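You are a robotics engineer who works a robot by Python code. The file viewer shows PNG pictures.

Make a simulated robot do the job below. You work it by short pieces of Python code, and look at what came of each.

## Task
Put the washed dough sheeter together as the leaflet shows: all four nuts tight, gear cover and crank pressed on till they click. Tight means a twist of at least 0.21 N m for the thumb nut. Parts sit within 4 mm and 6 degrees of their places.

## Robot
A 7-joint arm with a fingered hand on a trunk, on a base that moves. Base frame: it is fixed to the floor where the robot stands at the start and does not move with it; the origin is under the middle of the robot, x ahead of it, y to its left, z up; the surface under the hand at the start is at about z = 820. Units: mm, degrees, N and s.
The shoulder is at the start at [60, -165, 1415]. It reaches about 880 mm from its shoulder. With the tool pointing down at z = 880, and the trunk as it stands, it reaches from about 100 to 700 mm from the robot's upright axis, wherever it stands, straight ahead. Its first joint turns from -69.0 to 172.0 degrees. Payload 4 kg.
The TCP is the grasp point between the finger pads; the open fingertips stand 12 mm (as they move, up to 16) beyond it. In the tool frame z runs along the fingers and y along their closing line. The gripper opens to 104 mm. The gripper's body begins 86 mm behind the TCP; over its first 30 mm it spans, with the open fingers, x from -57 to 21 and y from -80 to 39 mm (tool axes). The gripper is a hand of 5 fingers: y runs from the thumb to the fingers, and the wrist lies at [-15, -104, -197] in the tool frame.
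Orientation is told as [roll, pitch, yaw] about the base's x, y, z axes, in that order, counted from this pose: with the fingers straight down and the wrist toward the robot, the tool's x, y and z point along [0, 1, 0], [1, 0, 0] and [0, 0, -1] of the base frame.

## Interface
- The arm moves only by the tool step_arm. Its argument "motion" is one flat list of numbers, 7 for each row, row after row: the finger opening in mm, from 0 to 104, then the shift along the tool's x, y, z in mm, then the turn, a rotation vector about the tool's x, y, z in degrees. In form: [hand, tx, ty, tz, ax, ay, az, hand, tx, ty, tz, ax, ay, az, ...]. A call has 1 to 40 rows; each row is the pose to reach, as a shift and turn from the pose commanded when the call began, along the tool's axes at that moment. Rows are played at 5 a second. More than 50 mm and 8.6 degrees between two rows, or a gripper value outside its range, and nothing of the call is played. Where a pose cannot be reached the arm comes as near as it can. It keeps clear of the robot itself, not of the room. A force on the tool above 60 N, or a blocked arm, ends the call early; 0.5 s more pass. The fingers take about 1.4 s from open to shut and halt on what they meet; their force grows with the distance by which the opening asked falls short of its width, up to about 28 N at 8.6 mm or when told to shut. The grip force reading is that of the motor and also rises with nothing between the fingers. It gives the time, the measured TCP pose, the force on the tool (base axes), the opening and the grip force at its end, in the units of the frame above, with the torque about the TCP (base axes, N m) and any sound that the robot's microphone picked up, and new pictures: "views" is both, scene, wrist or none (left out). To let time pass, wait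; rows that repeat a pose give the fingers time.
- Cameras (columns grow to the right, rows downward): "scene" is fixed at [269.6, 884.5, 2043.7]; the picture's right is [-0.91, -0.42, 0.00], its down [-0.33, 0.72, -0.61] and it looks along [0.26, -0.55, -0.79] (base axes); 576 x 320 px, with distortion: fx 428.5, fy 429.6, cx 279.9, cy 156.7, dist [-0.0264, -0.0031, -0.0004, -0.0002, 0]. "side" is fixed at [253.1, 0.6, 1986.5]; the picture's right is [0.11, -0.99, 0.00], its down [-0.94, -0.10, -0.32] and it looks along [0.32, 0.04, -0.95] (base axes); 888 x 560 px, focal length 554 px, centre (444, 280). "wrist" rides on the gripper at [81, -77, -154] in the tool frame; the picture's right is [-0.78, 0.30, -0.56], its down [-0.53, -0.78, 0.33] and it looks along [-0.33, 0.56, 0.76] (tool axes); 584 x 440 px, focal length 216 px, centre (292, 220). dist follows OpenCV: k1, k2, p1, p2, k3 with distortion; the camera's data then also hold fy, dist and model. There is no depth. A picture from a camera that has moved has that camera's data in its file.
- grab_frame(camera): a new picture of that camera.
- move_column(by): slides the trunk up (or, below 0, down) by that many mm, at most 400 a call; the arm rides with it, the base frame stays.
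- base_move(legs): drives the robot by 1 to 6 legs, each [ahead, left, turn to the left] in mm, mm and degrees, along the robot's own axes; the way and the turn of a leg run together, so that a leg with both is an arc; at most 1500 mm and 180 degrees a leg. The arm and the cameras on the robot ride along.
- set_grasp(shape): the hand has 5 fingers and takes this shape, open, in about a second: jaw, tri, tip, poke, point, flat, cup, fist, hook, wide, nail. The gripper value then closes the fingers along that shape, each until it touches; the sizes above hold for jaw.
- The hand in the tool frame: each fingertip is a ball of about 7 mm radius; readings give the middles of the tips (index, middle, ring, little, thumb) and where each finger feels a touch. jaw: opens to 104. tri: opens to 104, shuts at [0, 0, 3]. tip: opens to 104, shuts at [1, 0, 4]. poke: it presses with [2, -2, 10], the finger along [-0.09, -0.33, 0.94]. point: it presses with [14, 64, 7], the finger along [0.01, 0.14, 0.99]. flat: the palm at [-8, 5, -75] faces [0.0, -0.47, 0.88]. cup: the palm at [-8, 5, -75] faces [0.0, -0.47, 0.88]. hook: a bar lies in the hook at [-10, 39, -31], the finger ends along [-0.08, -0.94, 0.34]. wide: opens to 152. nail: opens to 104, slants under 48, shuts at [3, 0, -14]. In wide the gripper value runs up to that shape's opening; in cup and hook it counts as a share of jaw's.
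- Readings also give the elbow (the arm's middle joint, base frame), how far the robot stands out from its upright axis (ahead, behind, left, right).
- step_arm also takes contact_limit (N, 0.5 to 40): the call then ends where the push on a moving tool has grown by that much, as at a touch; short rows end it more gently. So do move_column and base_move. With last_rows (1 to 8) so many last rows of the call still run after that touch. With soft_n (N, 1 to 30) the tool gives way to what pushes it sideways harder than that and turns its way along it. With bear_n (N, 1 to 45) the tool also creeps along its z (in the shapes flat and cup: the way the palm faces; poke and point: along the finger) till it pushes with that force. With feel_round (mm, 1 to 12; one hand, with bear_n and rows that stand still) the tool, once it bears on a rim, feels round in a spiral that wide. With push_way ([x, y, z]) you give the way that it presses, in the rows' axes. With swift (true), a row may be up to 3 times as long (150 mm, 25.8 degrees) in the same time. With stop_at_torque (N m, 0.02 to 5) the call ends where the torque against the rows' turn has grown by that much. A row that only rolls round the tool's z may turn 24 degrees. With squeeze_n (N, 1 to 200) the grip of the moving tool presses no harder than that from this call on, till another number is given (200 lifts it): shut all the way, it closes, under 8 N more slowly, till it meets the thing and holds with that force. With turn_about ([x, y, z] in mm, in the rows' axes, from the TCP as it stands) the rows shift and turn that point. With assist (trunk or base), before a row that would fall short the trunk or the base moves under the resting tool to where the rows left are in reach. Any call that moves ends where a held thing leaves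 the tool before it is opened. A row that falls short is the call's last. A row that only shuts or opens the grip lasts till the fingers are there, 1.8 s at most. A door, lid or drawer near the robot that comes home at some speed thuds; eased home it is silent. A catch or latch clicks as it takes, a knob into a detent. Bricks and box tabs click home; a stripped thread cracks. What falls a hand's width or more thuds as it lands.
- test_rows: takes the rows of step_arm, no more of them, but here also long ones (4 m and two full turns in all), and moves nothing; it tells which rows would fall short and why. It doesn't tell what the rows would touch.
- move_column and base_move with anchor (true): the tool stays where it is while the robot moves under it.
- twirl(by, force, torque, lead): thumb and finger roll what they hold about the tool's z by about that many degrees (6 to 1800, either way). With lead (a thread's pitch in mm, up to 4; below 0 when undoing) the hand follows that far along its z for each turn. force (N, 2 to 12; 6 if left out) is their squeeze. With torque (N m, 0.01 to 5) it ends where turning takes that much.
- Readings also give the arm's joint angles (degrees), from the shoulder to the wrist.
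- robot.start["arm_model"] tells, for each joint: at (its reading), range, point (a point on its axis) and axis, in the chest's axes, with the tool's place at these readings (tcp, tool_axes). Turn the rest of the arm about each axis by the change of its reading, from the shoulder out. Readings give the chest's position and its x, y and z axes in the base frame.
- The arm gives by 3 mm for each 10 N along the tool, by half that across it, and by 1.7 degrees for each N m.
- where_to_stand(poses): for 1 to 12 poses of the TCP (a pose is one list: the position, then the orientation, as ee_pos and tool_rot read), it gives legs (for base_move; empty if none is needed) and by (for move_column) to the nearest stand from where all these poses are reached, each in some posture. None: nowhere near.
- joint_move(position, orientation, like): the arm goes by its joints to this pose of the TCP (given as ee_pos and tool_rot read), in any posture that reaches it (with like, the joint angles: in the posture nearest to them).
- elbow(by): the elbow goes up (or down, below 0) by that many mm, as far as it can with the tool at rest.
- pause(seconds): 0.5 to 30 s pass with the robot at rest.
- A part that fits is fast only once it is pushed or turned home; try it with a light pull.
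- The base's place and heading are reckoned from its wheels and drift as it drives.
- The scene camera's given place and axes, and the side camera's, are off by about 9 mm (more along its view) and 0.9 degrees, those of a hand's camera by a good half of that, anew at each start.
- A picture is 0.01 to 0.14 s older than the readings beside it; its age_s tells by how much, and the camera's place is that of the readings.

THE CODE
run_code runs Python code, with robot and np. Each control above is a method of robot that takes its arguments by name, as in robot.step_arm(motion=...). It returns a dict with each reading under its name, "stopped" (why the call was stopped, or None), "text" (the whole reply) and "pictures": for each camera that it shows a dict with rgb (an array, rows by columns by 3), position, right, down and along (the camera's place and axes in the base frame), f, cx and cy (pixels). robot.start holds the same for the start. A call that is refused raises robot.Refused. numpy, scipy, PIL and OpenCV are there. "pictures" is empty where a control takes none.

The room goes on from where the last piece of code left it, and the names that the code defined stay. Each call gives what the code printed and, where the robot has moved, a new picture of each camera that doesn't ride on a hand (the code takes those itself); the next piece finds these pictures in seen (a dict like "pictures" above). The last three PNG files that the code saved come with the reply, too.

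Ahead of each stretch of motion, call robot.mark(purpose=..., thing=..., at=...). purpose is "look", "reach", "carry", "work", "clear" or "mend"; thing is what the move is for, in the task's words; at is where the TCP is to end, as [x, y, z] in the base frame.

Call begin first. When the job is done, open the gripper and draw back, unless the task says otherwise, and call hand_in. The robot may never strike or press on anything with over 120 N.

Request:
begin()

```text
The code runs in /workdir/runs/start0.
time_s: 0.0
ee_pos: [357.8, -418.6, 1104.0]
tool_rot: [-0.1, 0.0, 0.0]
ft_force: [0.0, 0.4, 0.7]
torque: [0.0, 0.0, 0.01]
finger_gap: 103.6
grip_force: 0.0
shape: jaw
fingertips: [[6.6, 58.4, 3.5], [-10.1, 58.5, 4.8], [-27.9, 59.0, -0.3], [-43.1, 57.4, -19.3], [0.0, -59.1, 2.5]]
joint angles: [-33.9, 45.3, 41.2, 123.8, 57.7, -70.4, 0.6]
elbow: [-56.5, -415.5, 1215.7]
trunk travel left (down, up): [-910.0, 0.0]
robot x, y, heading: [1.9, 3.7, -0.3]
stands out: [434.0, 240.0, 240.0, 497.0]
chest position: [1.9, -5.5, 1415.0]
chest axes: [[1.0, 0.0, -0.0004], [0.0, 1.0, 0.0037], [0.0004, -0.0037, 1.0]]
at 0 s; pictures: scene, side
```

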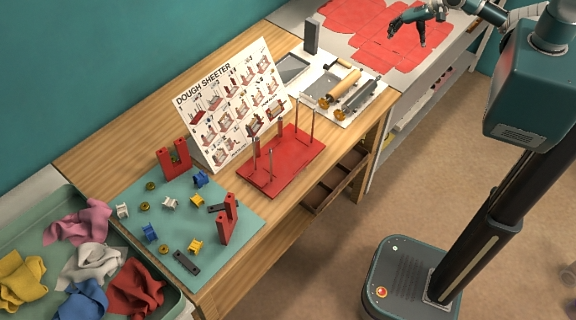

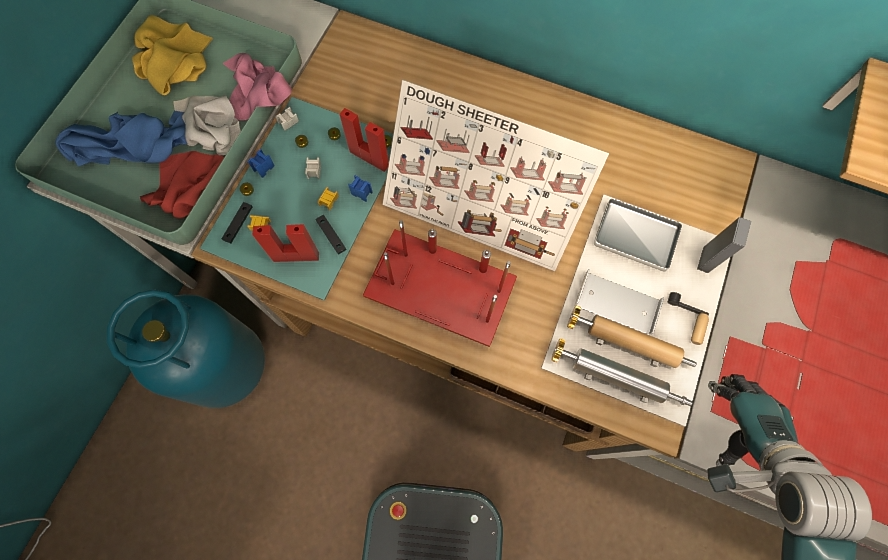

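```python
import numpy as np, cv2, os
from PIL import Image
print(os.getcwd())
print(robot.start.keys())
for k,v in robot.start.items():
    if k not in('pictures','text'): print(k,v)
for k,v in robot.start['pictures'].items():
    print(k,{a:(b if a!='rgb' else b.shape) for a,b in v.items()})
def crop(img,box,s,name):
    im=Image.fromarray(img).crop(box); im=im.resize((int(im.width*s),int(im.height*s)),Image.LANCZOS); im.save(name); return im
side=robot.start['pictures']['side']; scene=robot.start['pictures']['scene']
crop(side['rgb'],(375,70,615,280),5,'a.png')
crop(side['rgb'],(190,90,400,310),5,'b.png')
crop(side['rgb'],(530,185,760,430),4.5,'c.png')
```

```text
/workdir/runs/start0
dict_keys(['stopped', 'text', 'time_s', 'ee_pos', 'tool_rot', 'ft_force', 'torque', 'finger_gap', 'grip_force', 'shape', 'fingertips', 'joint angles', 'elbow', 'trunk travel left (down, up)', 'robot x, y, heading', 'stands out', 'chest position', 'chest axes', 'pictures', 'arm_model'])
stopped None
time_s 0.0
ee_pos [357.8, -418.6, 1104.0]
tool_rot [-0.1, 0.0, 0.0]
ft_force [0.0, 0.4, 0.7]
torque [0.0, 0.0, 0.01]
finger_gap 103.6
grip_force 0.0
shape jaw
fingertips [[6.6, 58.4, 3.5], [-10.1, 58.5, 4.8], [-27.9, 59.0, -0.3], [-43.1, 57.4, -19.3], [0.0, -59.1, 2.5]]
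joint angles [-33.9, 45.3, 41.2, 123.8, 57.7, -70.4, 0.6]
elbow [-56.5, -415.5, 1215.7]
trunk travel left (down, up) [-910.0, 0.0]
robot x, y, heading [1.9, 3.7, -0.3]
stands out [434.0, 240.0, 240.0, 497.0]
chest position [1.9, -5.5, 1415.0]
chest axes [[1.0, 0.0, -0.0004], [0.0, 1.0, 0.0037], [0.0004, -0.0037, 1.0]]
arm_model {'at': [-33.85, 45.3, 41.19, 123.81, 57.68, -70.43, 0.59], 'range': [[-66.0, 170.0], [-23.0, 147.0], [-147.0, 147.0], [2.0, 144.0], [-164.0, 164.0], [-115.0, 115.0], [-172.0, 172.0]], 'point': [[59.5, -89.8, 0.3], [59.5, -159.8, 0.5], [19.5, -232.5, -58.8], [-55.9, -411.5, -197.8], [45.1, -427.3, -177.1], [252.6, -424.7, -111.8], [285.8, -425.0, -155.7]], 'axis': [[0.0, -1.0, 0.0037], [-0.8307, 0.0021, 0.5568], [-0.3916, -0.713, -0.5816], [-0.2492, -0.5263, 0.813], [0.9539, 0.0118, 0.3], [0.0083, -0.9999, 0.0128], [0.6023, -0.0052, -0.7983]], 'slides': [False, False, False, False, False, False, False], 'tcp': [357.2, -411.0, -309.0], 'tool_axes': [[-0.0001, 1.0, -0.0066], [1.0, 0.0001, 0.0006], [0.0006, -0.0066, -1.0]]}
scene {'position': array([ 269.6,  884.5, 2043.7]), 'right': array([-0.9068, -0.4215,  0.    ]), 'down': array([-0.3341,  0.7188, -0.6097]), 'along': array([ 0.257 , -0.5529, -0.7926]), 'f': 428.5, 'cx': 279.9, 'cy': 156.7, 'fy': 429.6, 'dist': array([-0.0264, -0.0031, -0.0004, -0.0002,  0.    ]), 'model': 'radial', 'age_s': 0.028, 'rgb': (320, 576, 3)}
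wrist {'position': array([ 281.3, -338.6, 1256. ]), 'right': array([ 0.2961, -0.7769,  0.5556]), 'down': array([-0.7767, -0.5344, -0.3333]), 'along': array([ 0.5559, -0.3329, -0.7617]), 'f': 216.0, 'cx': 292.0, 'cy': 220.0, 'age_s': 0.044, 'rgb': (440, 584, 3)}
side {'position': array([2.5310e+02, 6.0000e-01, 1.9865e+03]), 'right': array([ 0.108 , -0.9941,  0.    ]), 'down': array([-0.9407, -0.1022, -0.3235]), 'along': array([ 0.3216,  0.035 , -0.9462]), 'f': 554.5, 'cx': 444.0, 'cy': 280.0, 'age_s': 0.032, 'rgb': (560, 888, 3)}
at 0 s; pictures: a.png, b.png, c.png
```

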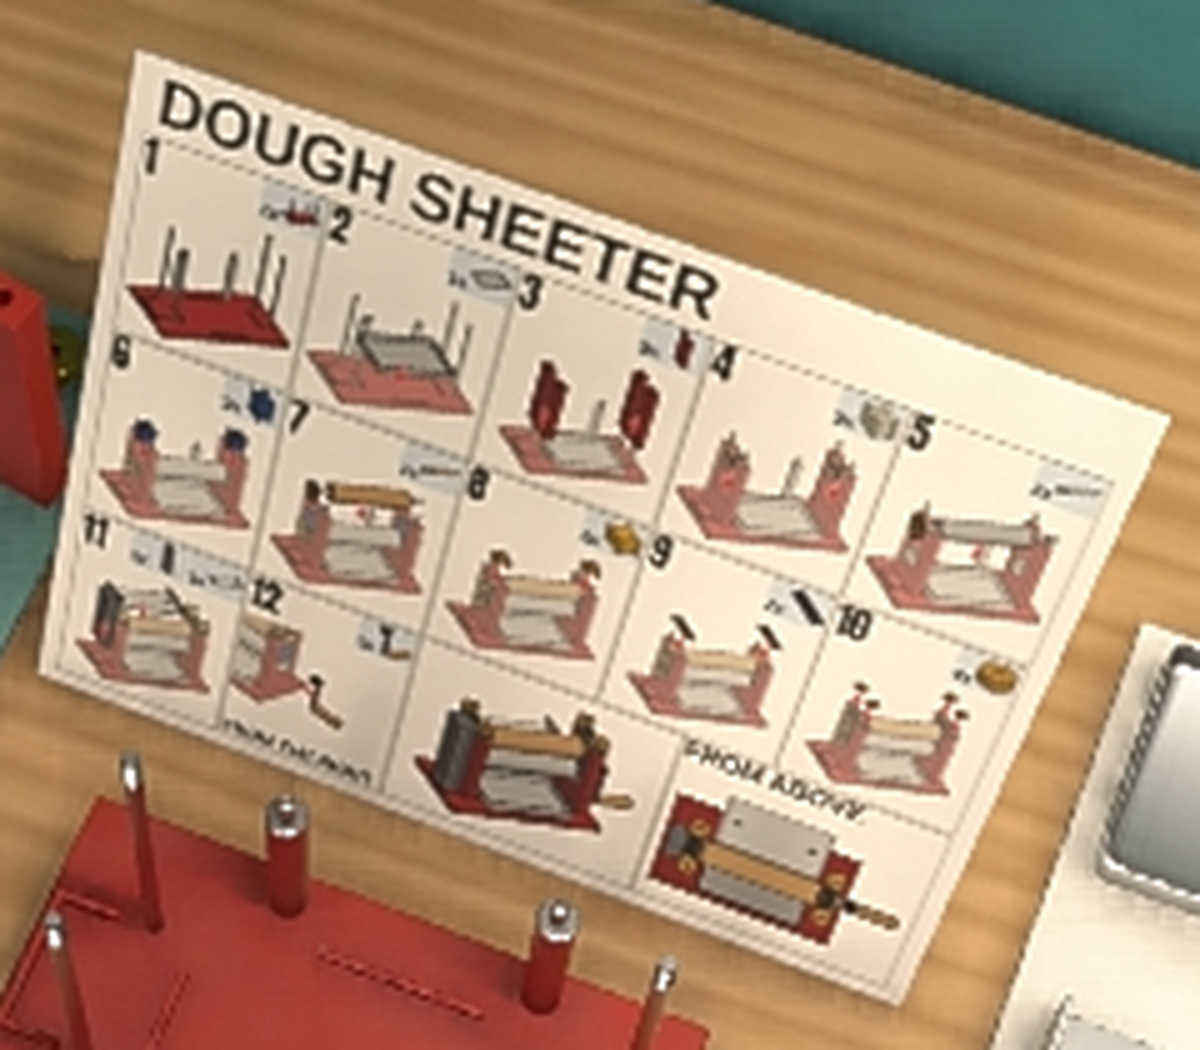

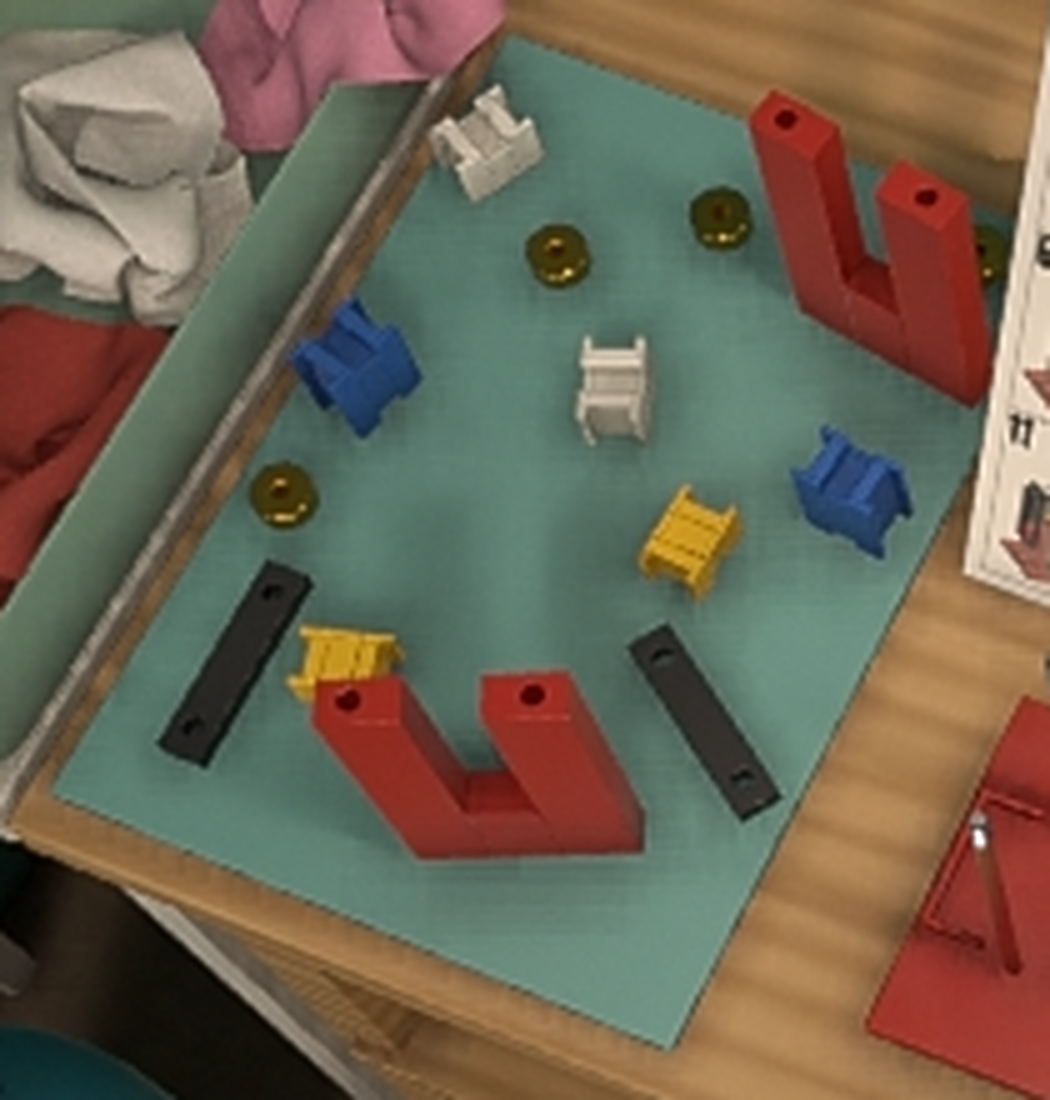

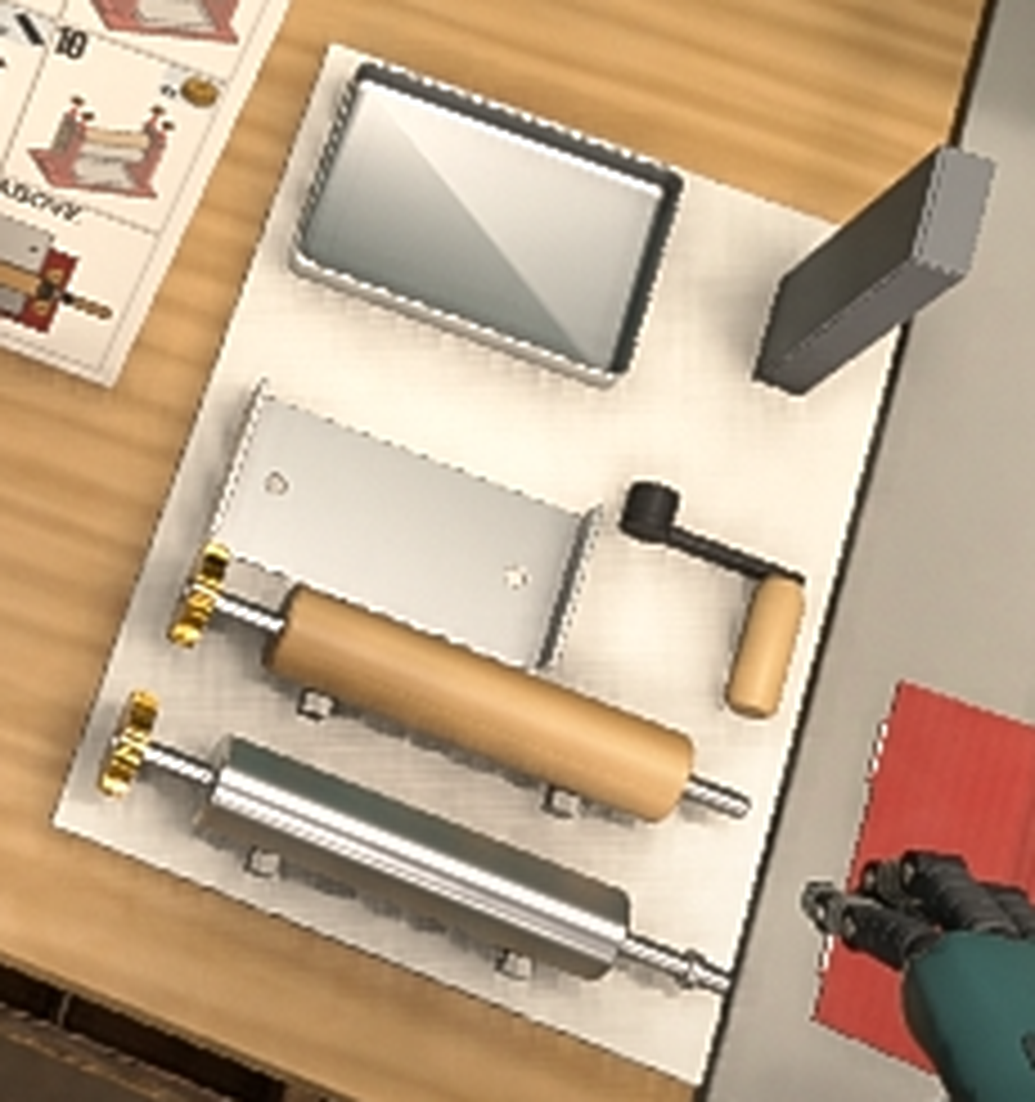

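```python
r=robot.grab_frame(camera='side')
print(r.keys(), r['text'])
def grab(cam,n=1):
    ims=[]
    for i in range(n):
        r=robot.grab_frame(camera=cam); p=r['pictures'][cam]; ims.append(p['rgb'].astype(np.float32))
    p=dict(p); p['f32']=np.mean(ims,0); p['rgb']=np.clip(p['f32']+.5,0,255).astype(np.uint8); return p
S0=grab('side',8); C0=grab('scene',8); W0=grab('wrist',4)
crop(W0['rgb'],(0,0,584,440),2,'a.png')
crop(C0['rgb'],(160,25,310,185),7,'b.png')
crop(C0['rgb'],(90,20,410,300),4,'c.png')
```

```text
dict_keys(['stopped', 'text', 'taken', 'pictures']) taken
at 0 s; pictures: a.png, b.png, c.png
```

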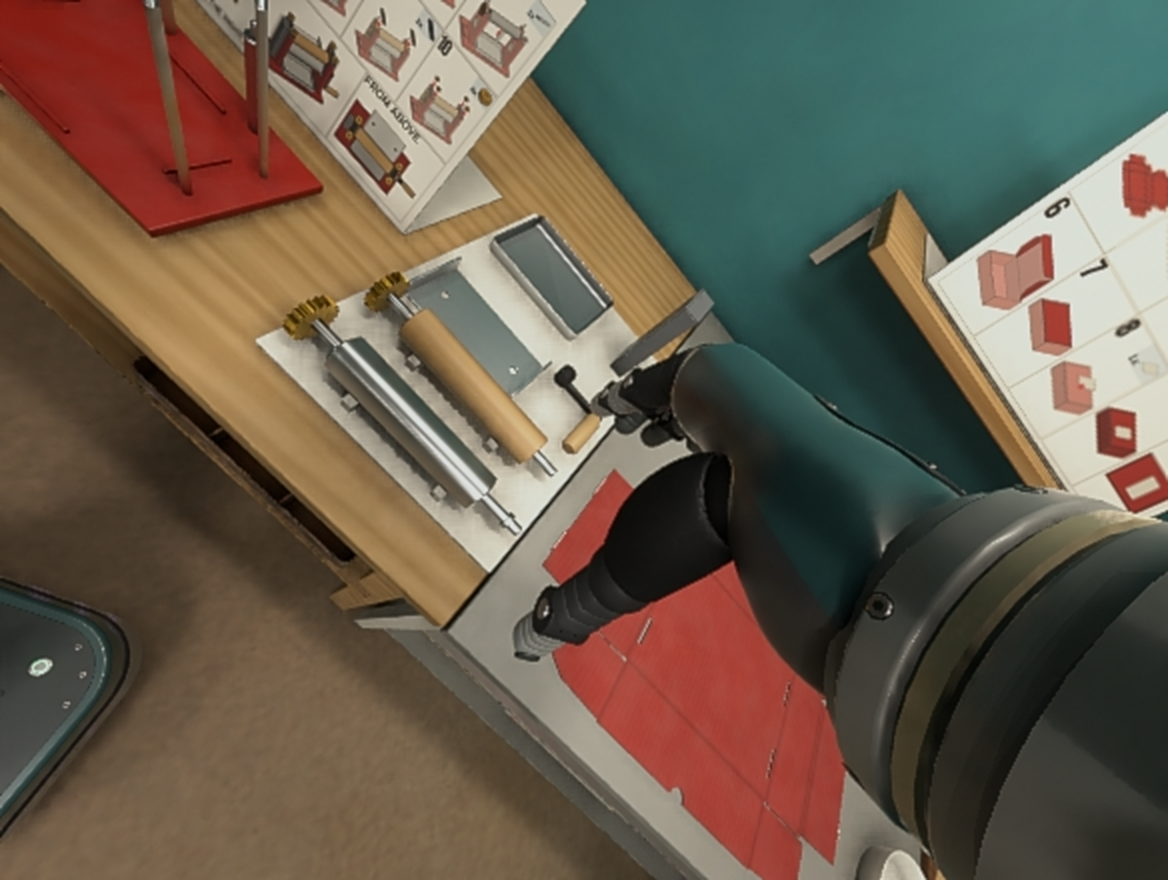

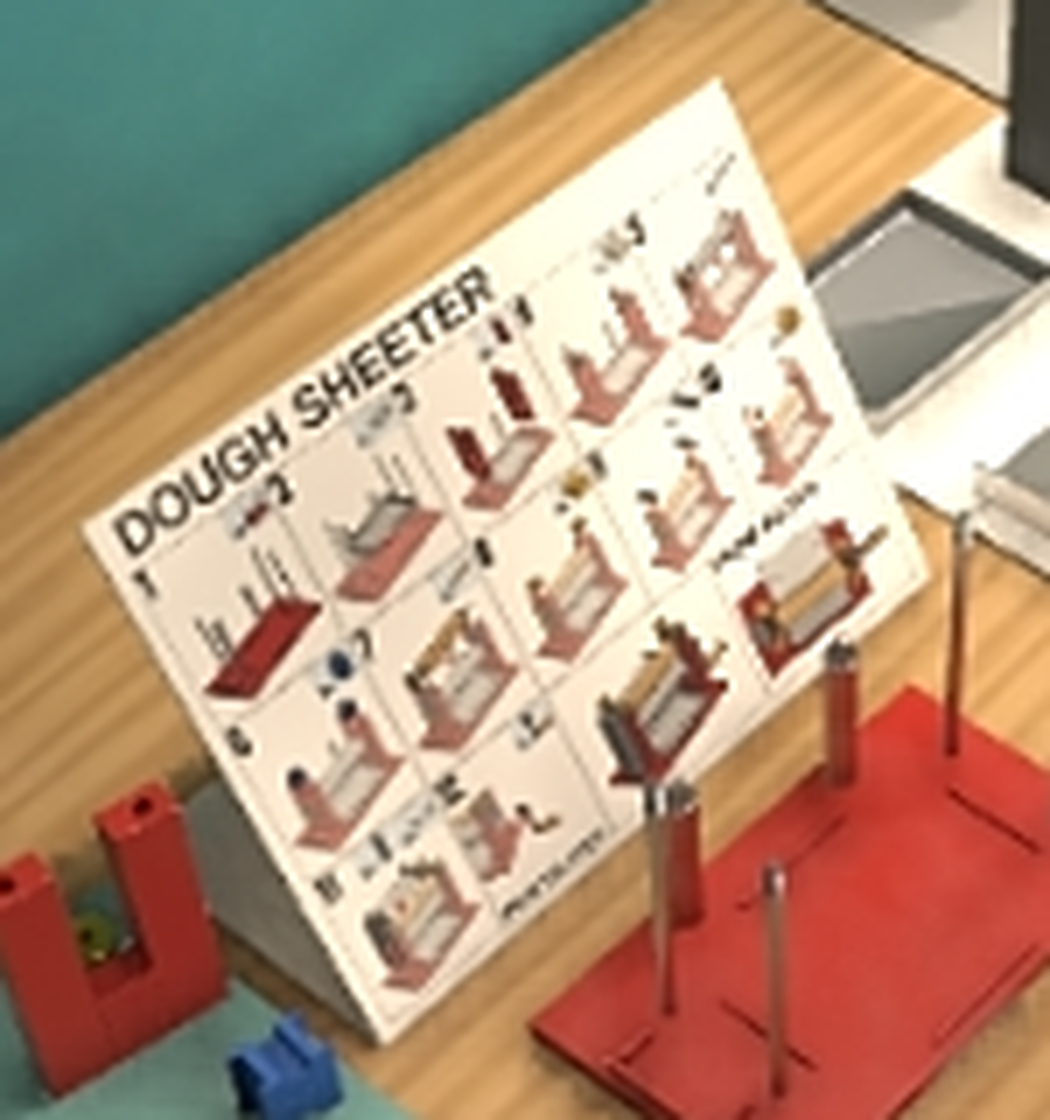

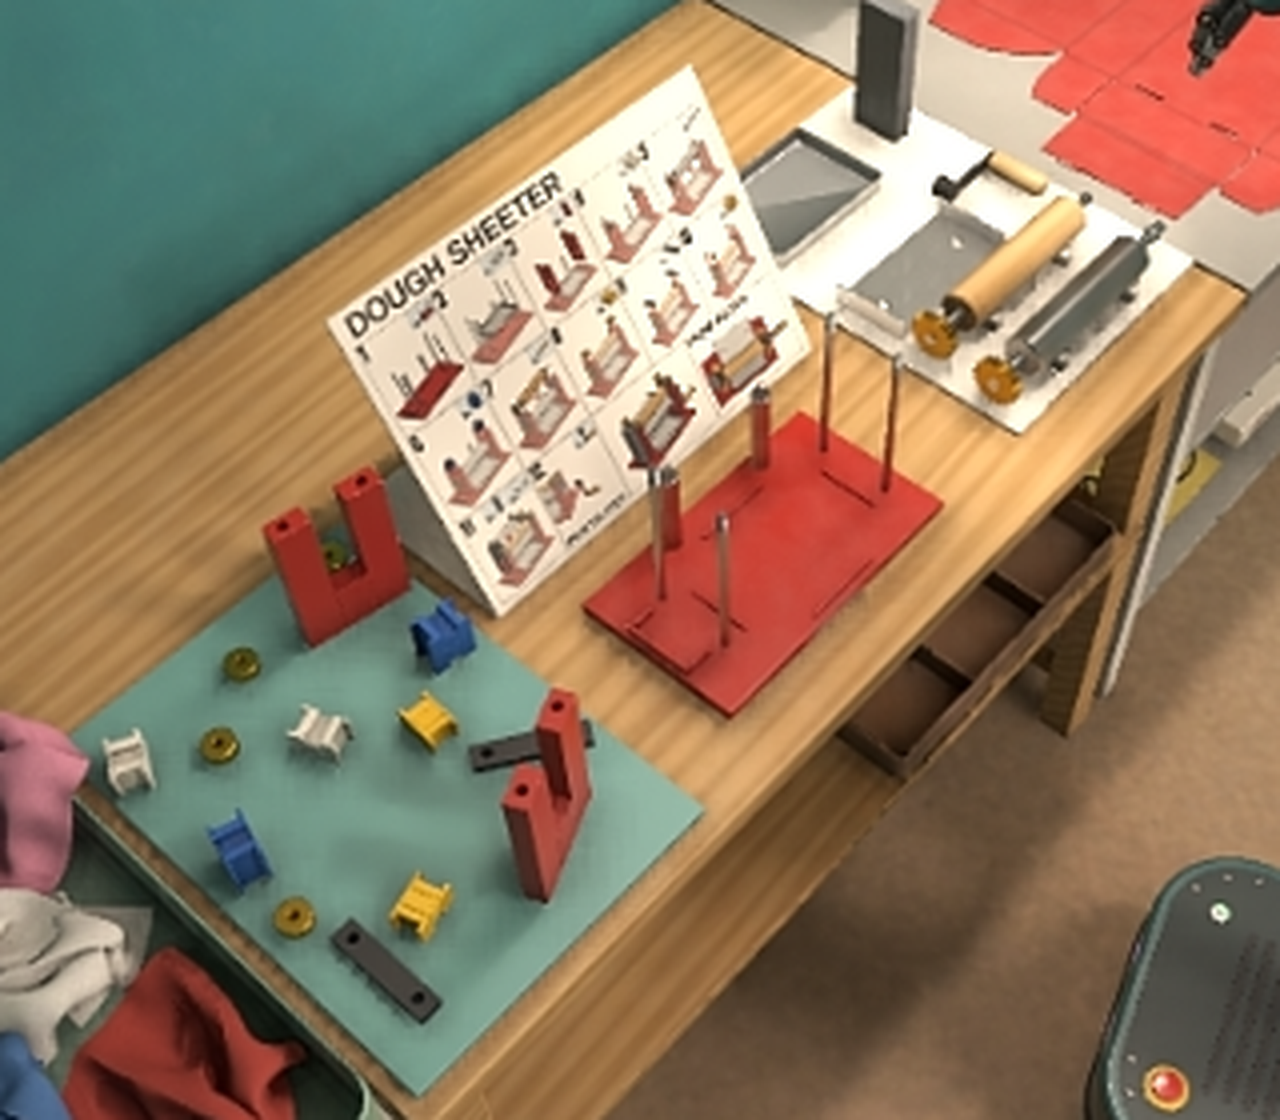

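```python
from scipy.spatial.transform import Rotation as Rot
from scipy.optimize import least_squares
def camR(c):
    R=np.array([c['right'],c['down'],c['along']],float)
    u,s,vt=np.linalg.svd(R); return u@vt
def proj(c,P):
    P=np.atleast_2d(np.array(P,float)); q=(P-c['position'])@camR(c).T
    x=q[:,0]/q[:,2]; y=q[:,1]/q[:,2]
    if 'dist' in c:
        k1,k2,p1,p2,k3=c['dist']; r2=x*x+y*y; k=1+k1*r2+k2*r2*r2+k3*r2**3
        x,y=x*k+2*p1*x*y+p2*(r2+2*x*x), y*k+p1*(r2+2*y*y)+2*p2*x*y
    return np.stack([c['f']*x+c['cx'],c.get('fy',c['f'])*y+c['cy']],1)
def ray(c,uv):
    uv=np.atleast_2d(np.array(uv,float))
    if 'dist' in c:
        K=np.array([[c['f'],0,c['cx']],[0,c.get('fy',c['f']),c['cy']],[0,0,1]])
        n=cv2.undistortPoints(uv.reshape(-1,1,2),K,np.array(c['dist'])).reshape(-1,2)
    else: n=(uv-[c['cx'],c['cy']])/c['f']
    d=np.c_[n,np.ones(len(n))]@camR(c); return d/np.linalg.norm(d,axis=1)[:,None]
def onz(c,uv,z):
    d=ray(c,uv); t=(z-c['position'][2])/d[:,2]; return np.squeeze(c['position']+d*t[:,None])
def tri(obs):
    A=np.zeros((3,3)); b=np.zeros(3)
    for c,uv in obs:
        d=ray(c,uv)[0]; M=np.eye(3)-np.outer(d,d); A+=M; b+=M@c['position']
    P=np.linalg.solve(A,b); return P,[np.round(proj(c,P)[0]-uv,1) for c,uv in obs]
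from PIL import ImageDraw
# pixel convention: continuous coords, pixel i covers [i,i+1)
def zoom(c,box,s,name=None,grid=10,pts=None,lines=None,gamma=1.0):
    img=c['f32'] if 'f32' in c else c['rgb'].astype(np.float32)
    img=np.clip(255*(img/255)**gamma,0,255).astype(np.uint8)
    im=Image.fromarray(img).crop(box); im=im.resize((int(im.width*s),int(im.height*s)),Image.BICUBIC)
    d=ImageDraw.Draw(im)
    if grid:
        for x in range(-(-box[0]//grid)*grid,box[2],grid):
            X=(x-box[0])*s; d.line([(X,0),(X,8)],fill=(255,255,0)); d.text((X+2,8),str(x),fill=(255,255,0))
        for y in range(-(-box[1]//grid)*grid,box[3],grid):
            Y=(y-box[1])*s; d.line([(0,Y),(8,Y)],fill=(255,255,0)); d.text((10,Y-4),str(y),fill=(255,255,0))
    if pts is not None:
        for u,v in proj(c,pts):
            X=(u-box[0])*s;Y=(v-box[1])*s; d.line([(X-5,Y),(X+5,Y)],fill=(0,255,0)); d.line([(X,Y-5),(X,Y+5)],fill=(0,255,0))
    if lines is not None:
        for L in lines:
            q=(proj(c,L)-box[:2])*s; d.line([tuple(p) for p in q],fill=(0,255,255))
    if name: im.save(name)
    return im
src=np.float32([[375+137/5,70+50/5],[375+1170/5,70+418/5],[375+902/5,70+1003/5],[375+40/5,70+673/5]])-0.5
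Wd,Hd=1800,1270
M=cv2.getPerspectiveTransform(src,np.float32([[0,0],[Wd,0],[Wd,Hd],[0,Hd]]))
o=cv2.warpPerspective(S0['f32'],M,(Wd,Hd),flags=cv2.INTER_LANCZOS4)
Image.fromarray(np.clip(o,0,255).astype(np.uint8)).save('a.png')
zoom(S0,(350,210,530,355),7,'b.png')
zoom(C0,(225,95,335,205),10,'c.png')
```

```text
at 0 s; pictures: a.png, b.png, c.png
```

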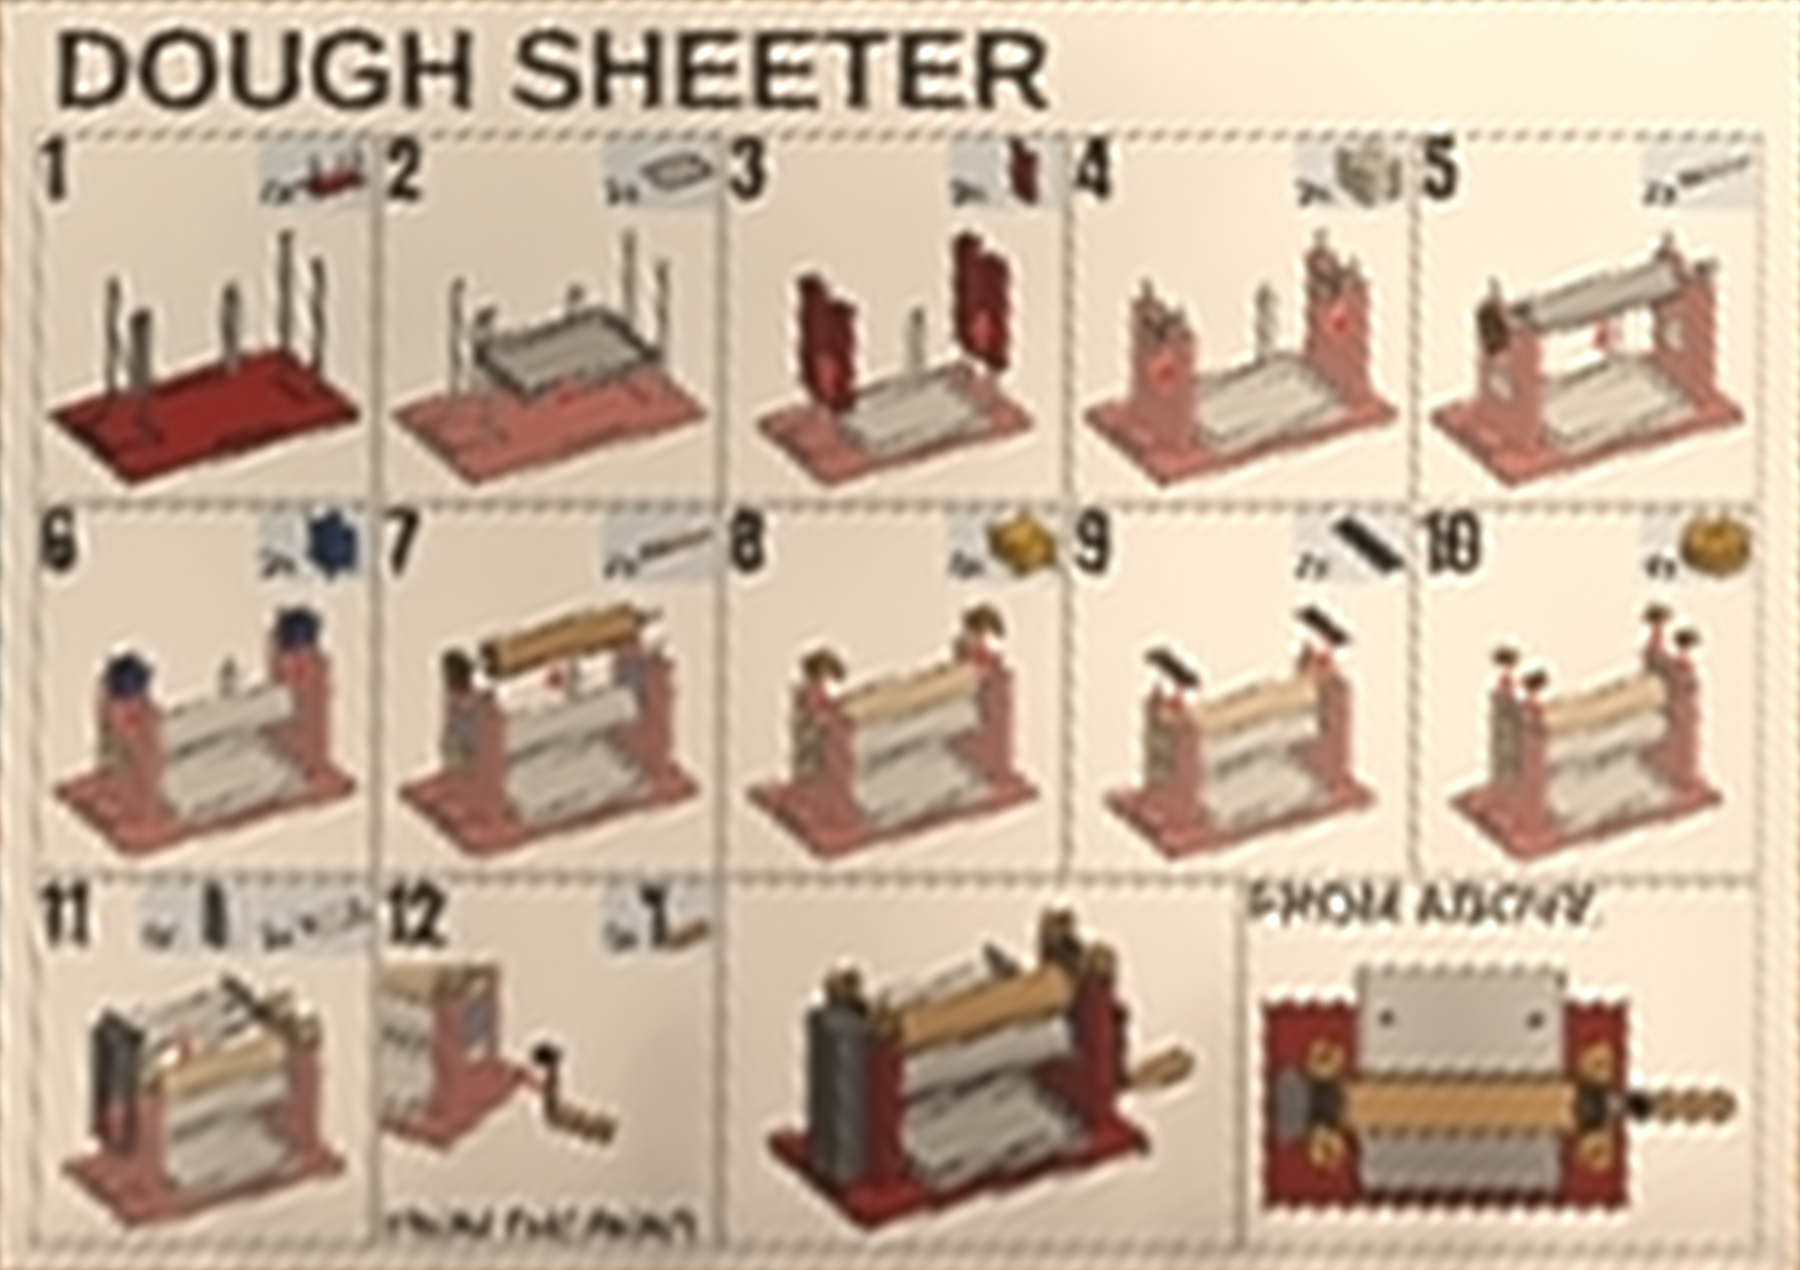

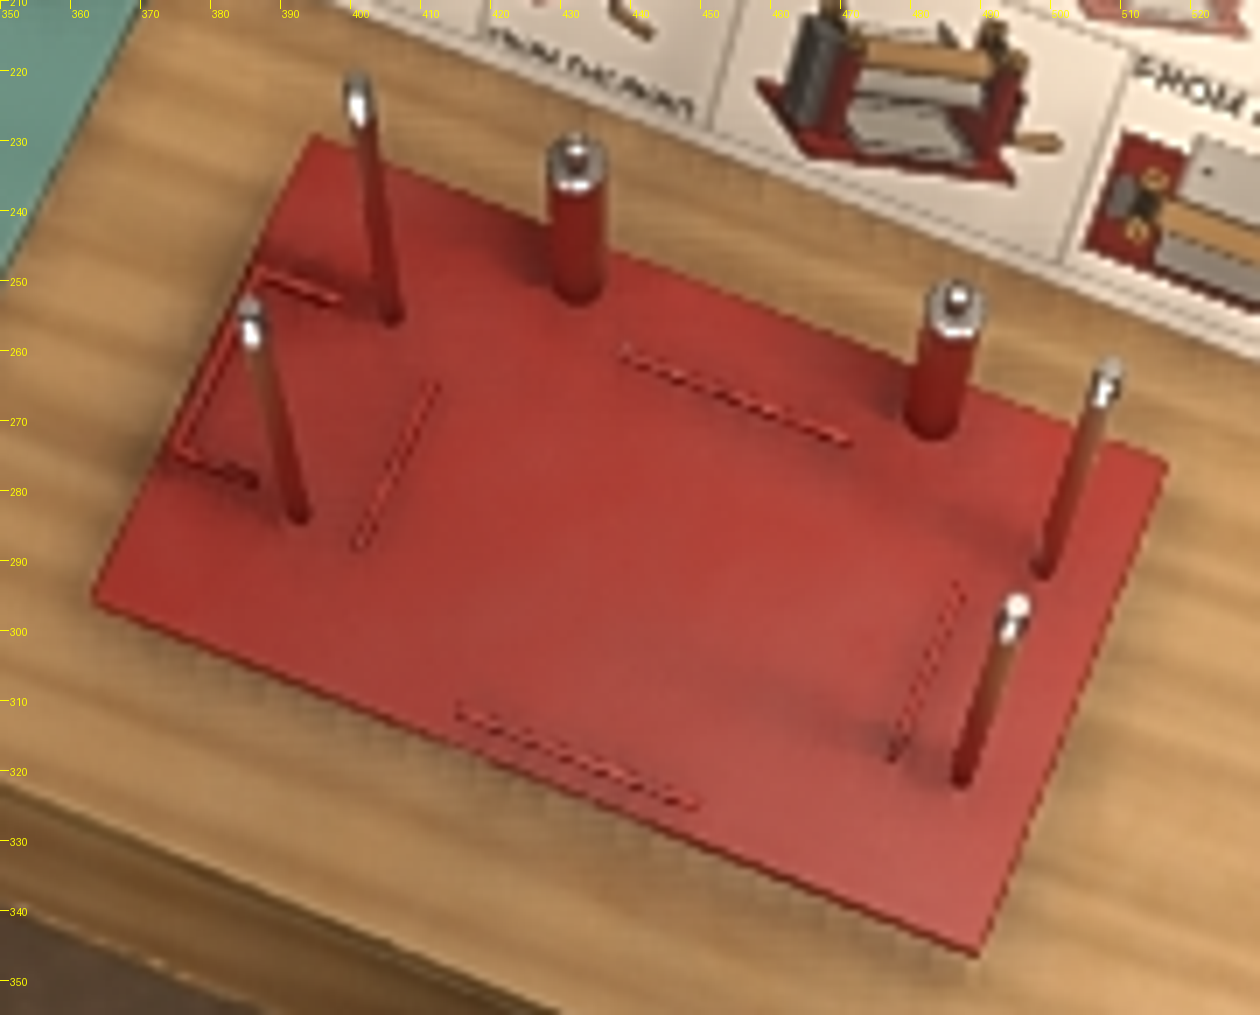

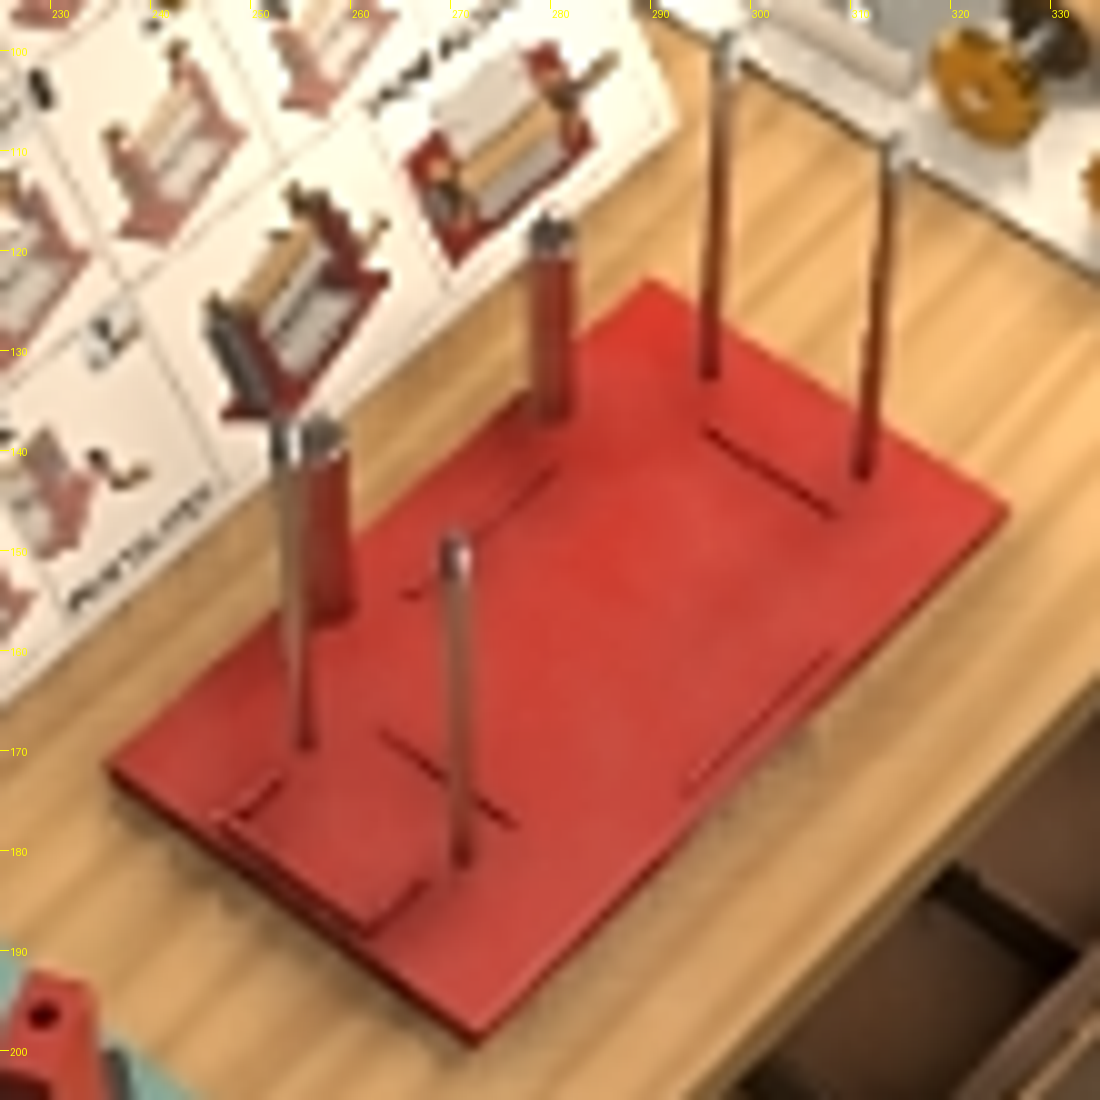

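```python
zoom(S0,(195,90,395,305),6,'a.png')
zoom(C0,(100,130,275,300),7,'b.png')
zoom(S0,(535,185,760,430),5.5,'c.png')
```

```text
at 0 s; pictures: a.png, b.png, c.png
```

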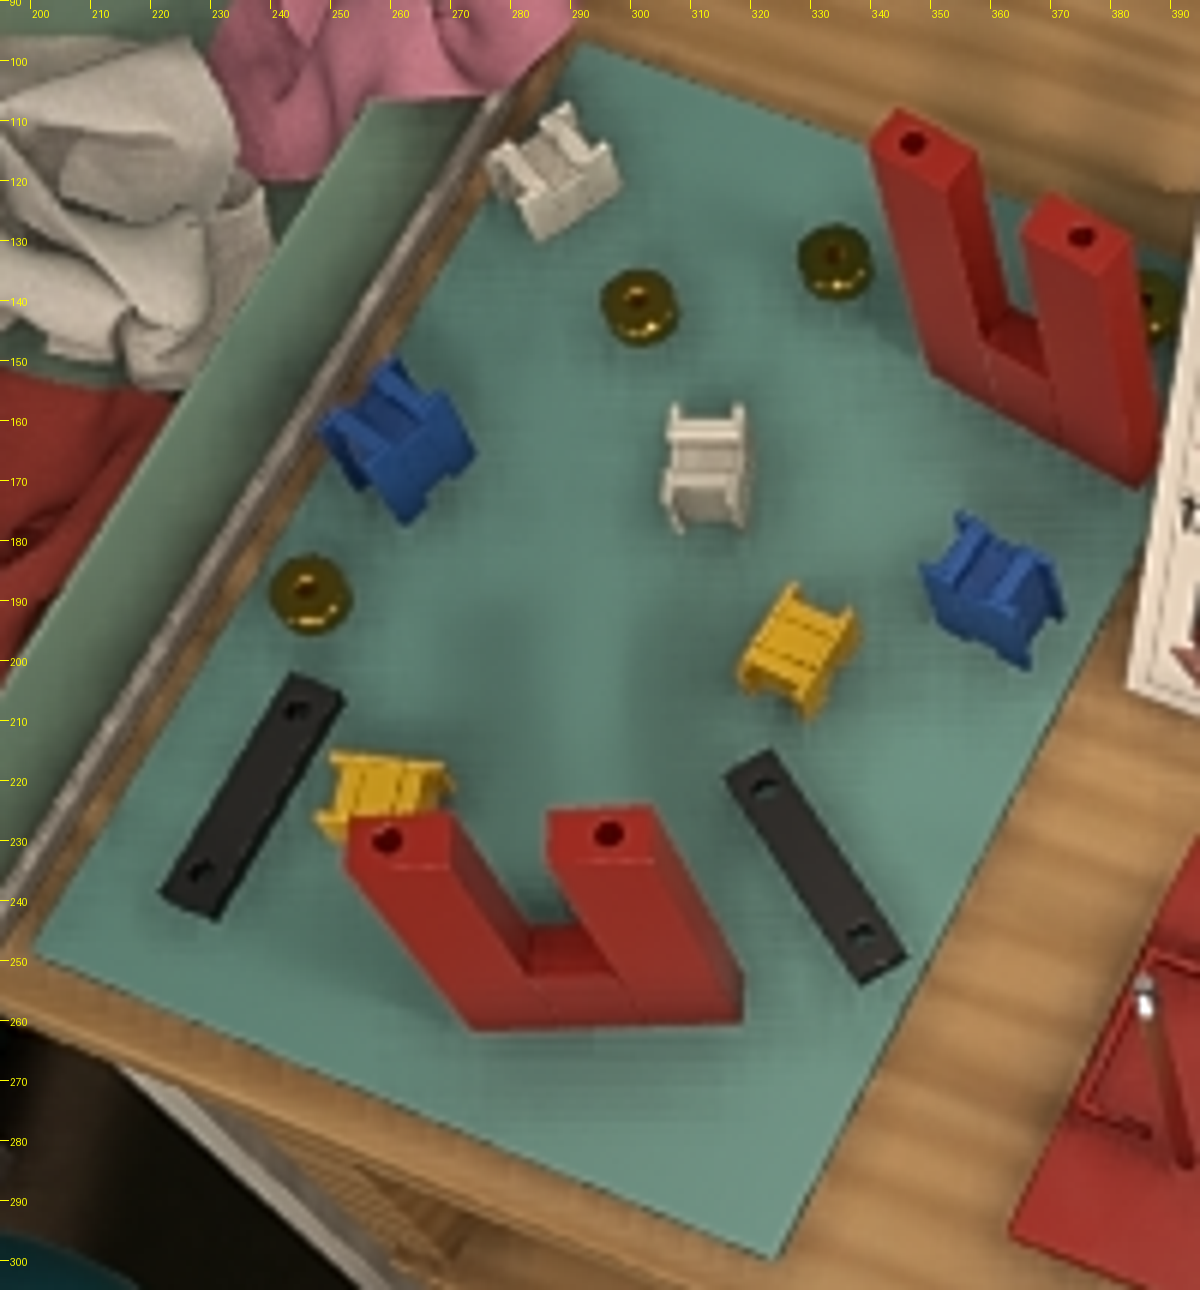

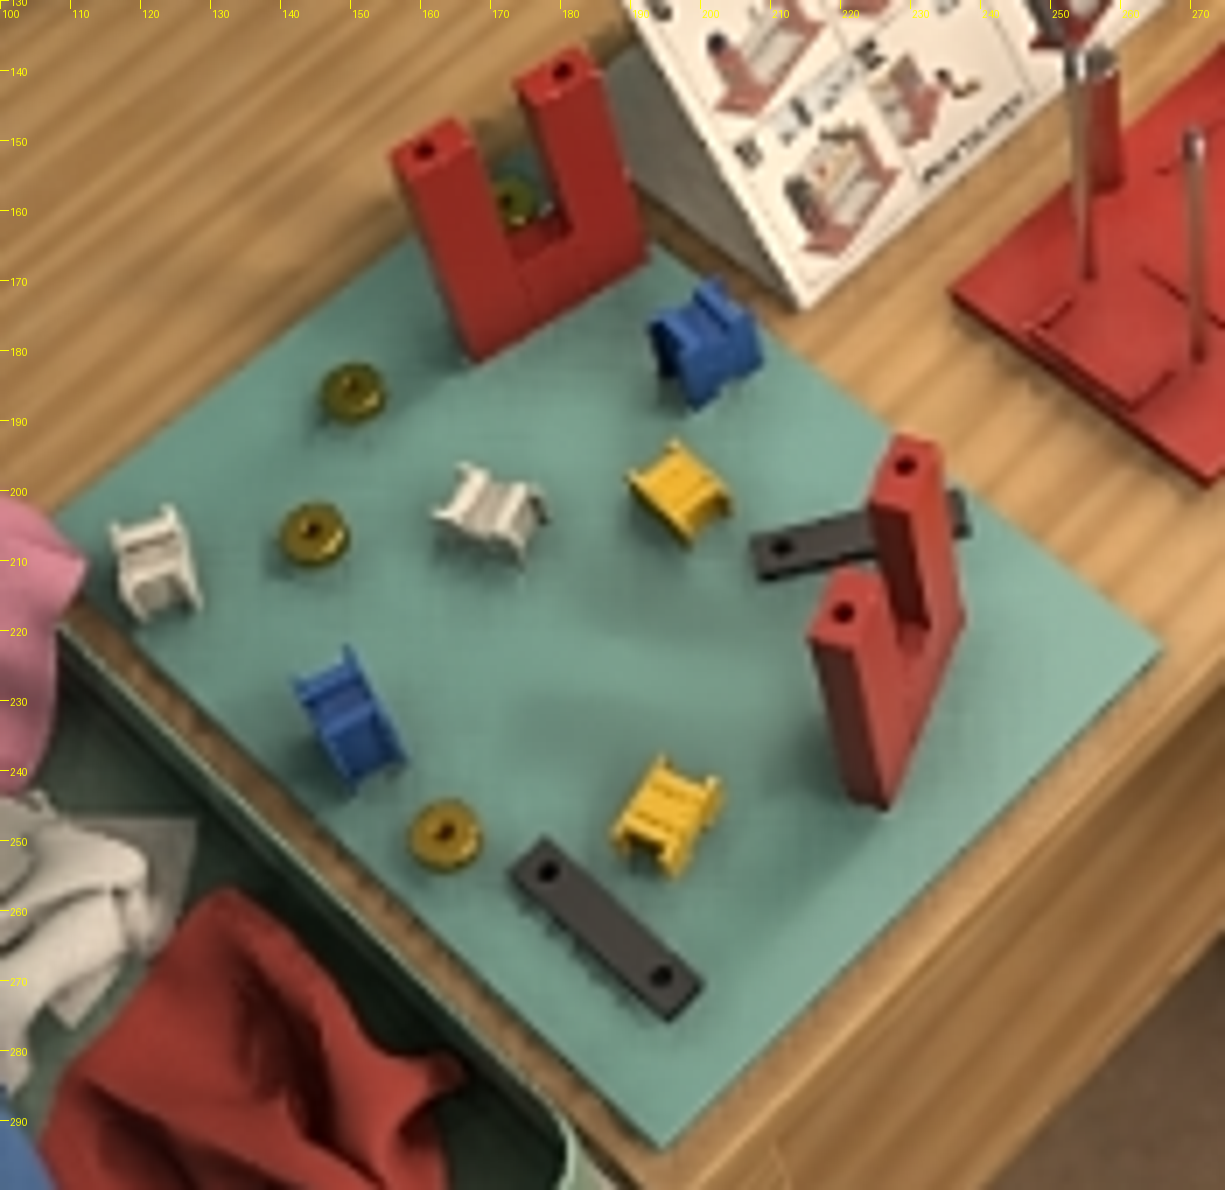

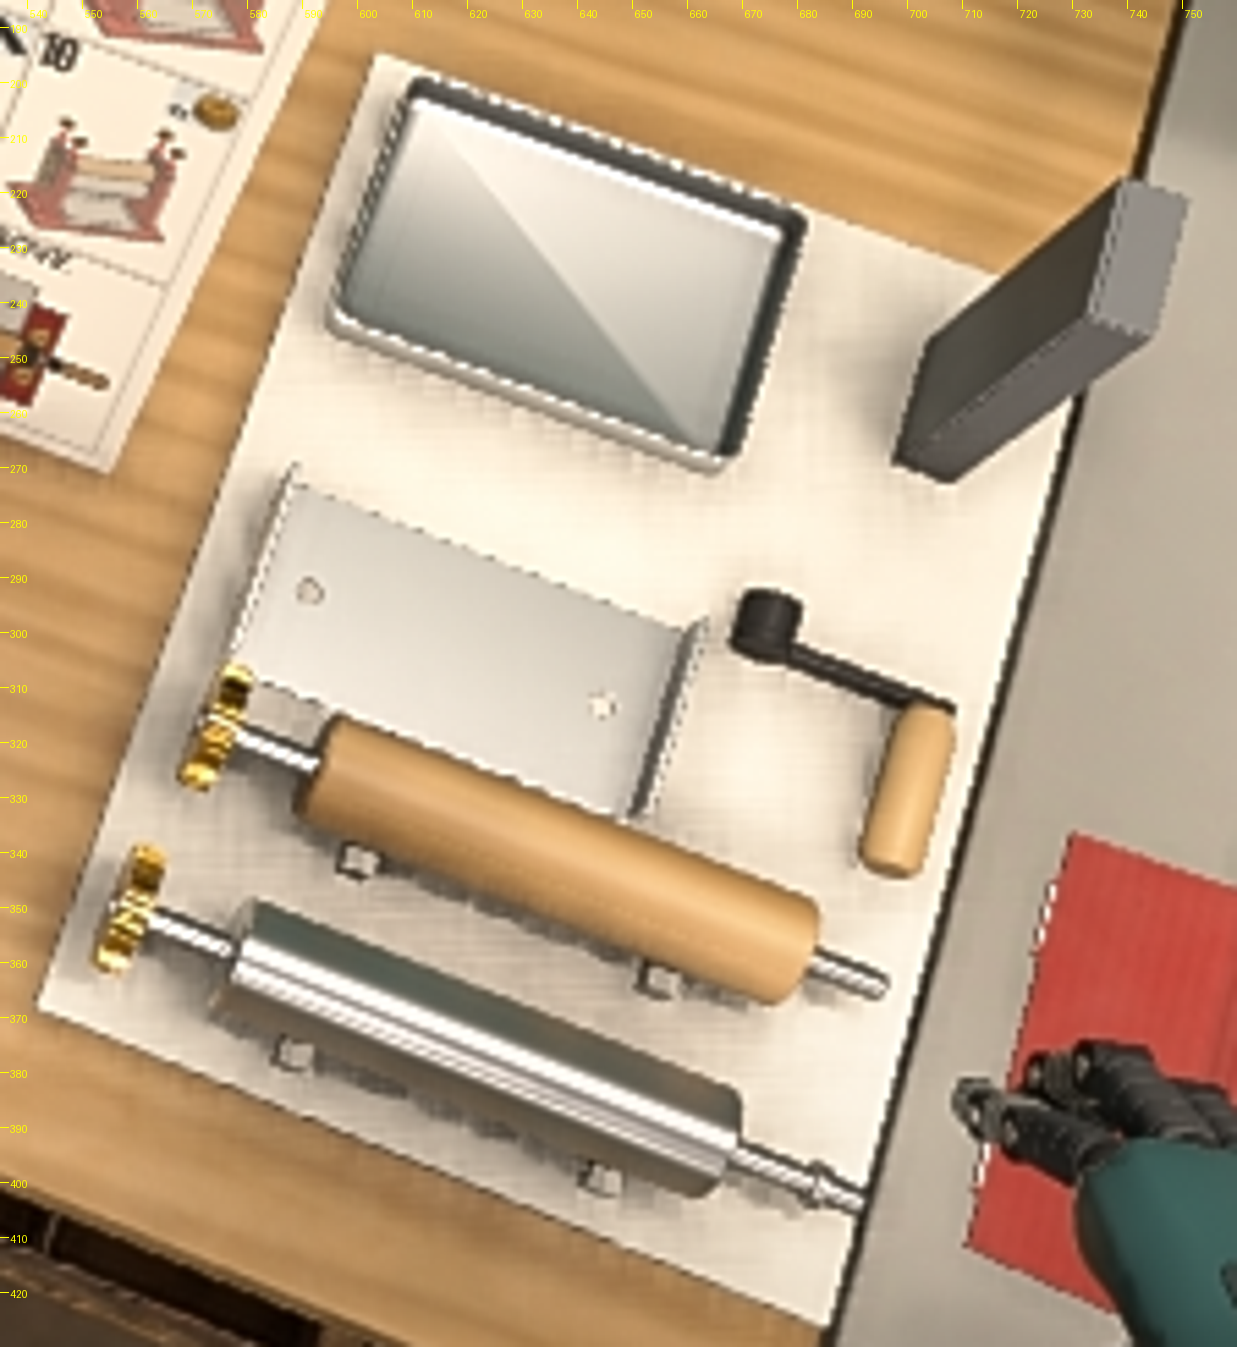

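```python
zoom(C0,(255,10,405,135),8,'a.png')
zoom(W0,(120,95,370,320),5,'b.png')
zoom(W0,(0,0,300,130),5,'c.png')
```

```text
at 0 s; pictures: a.png, b.png, c.png
```

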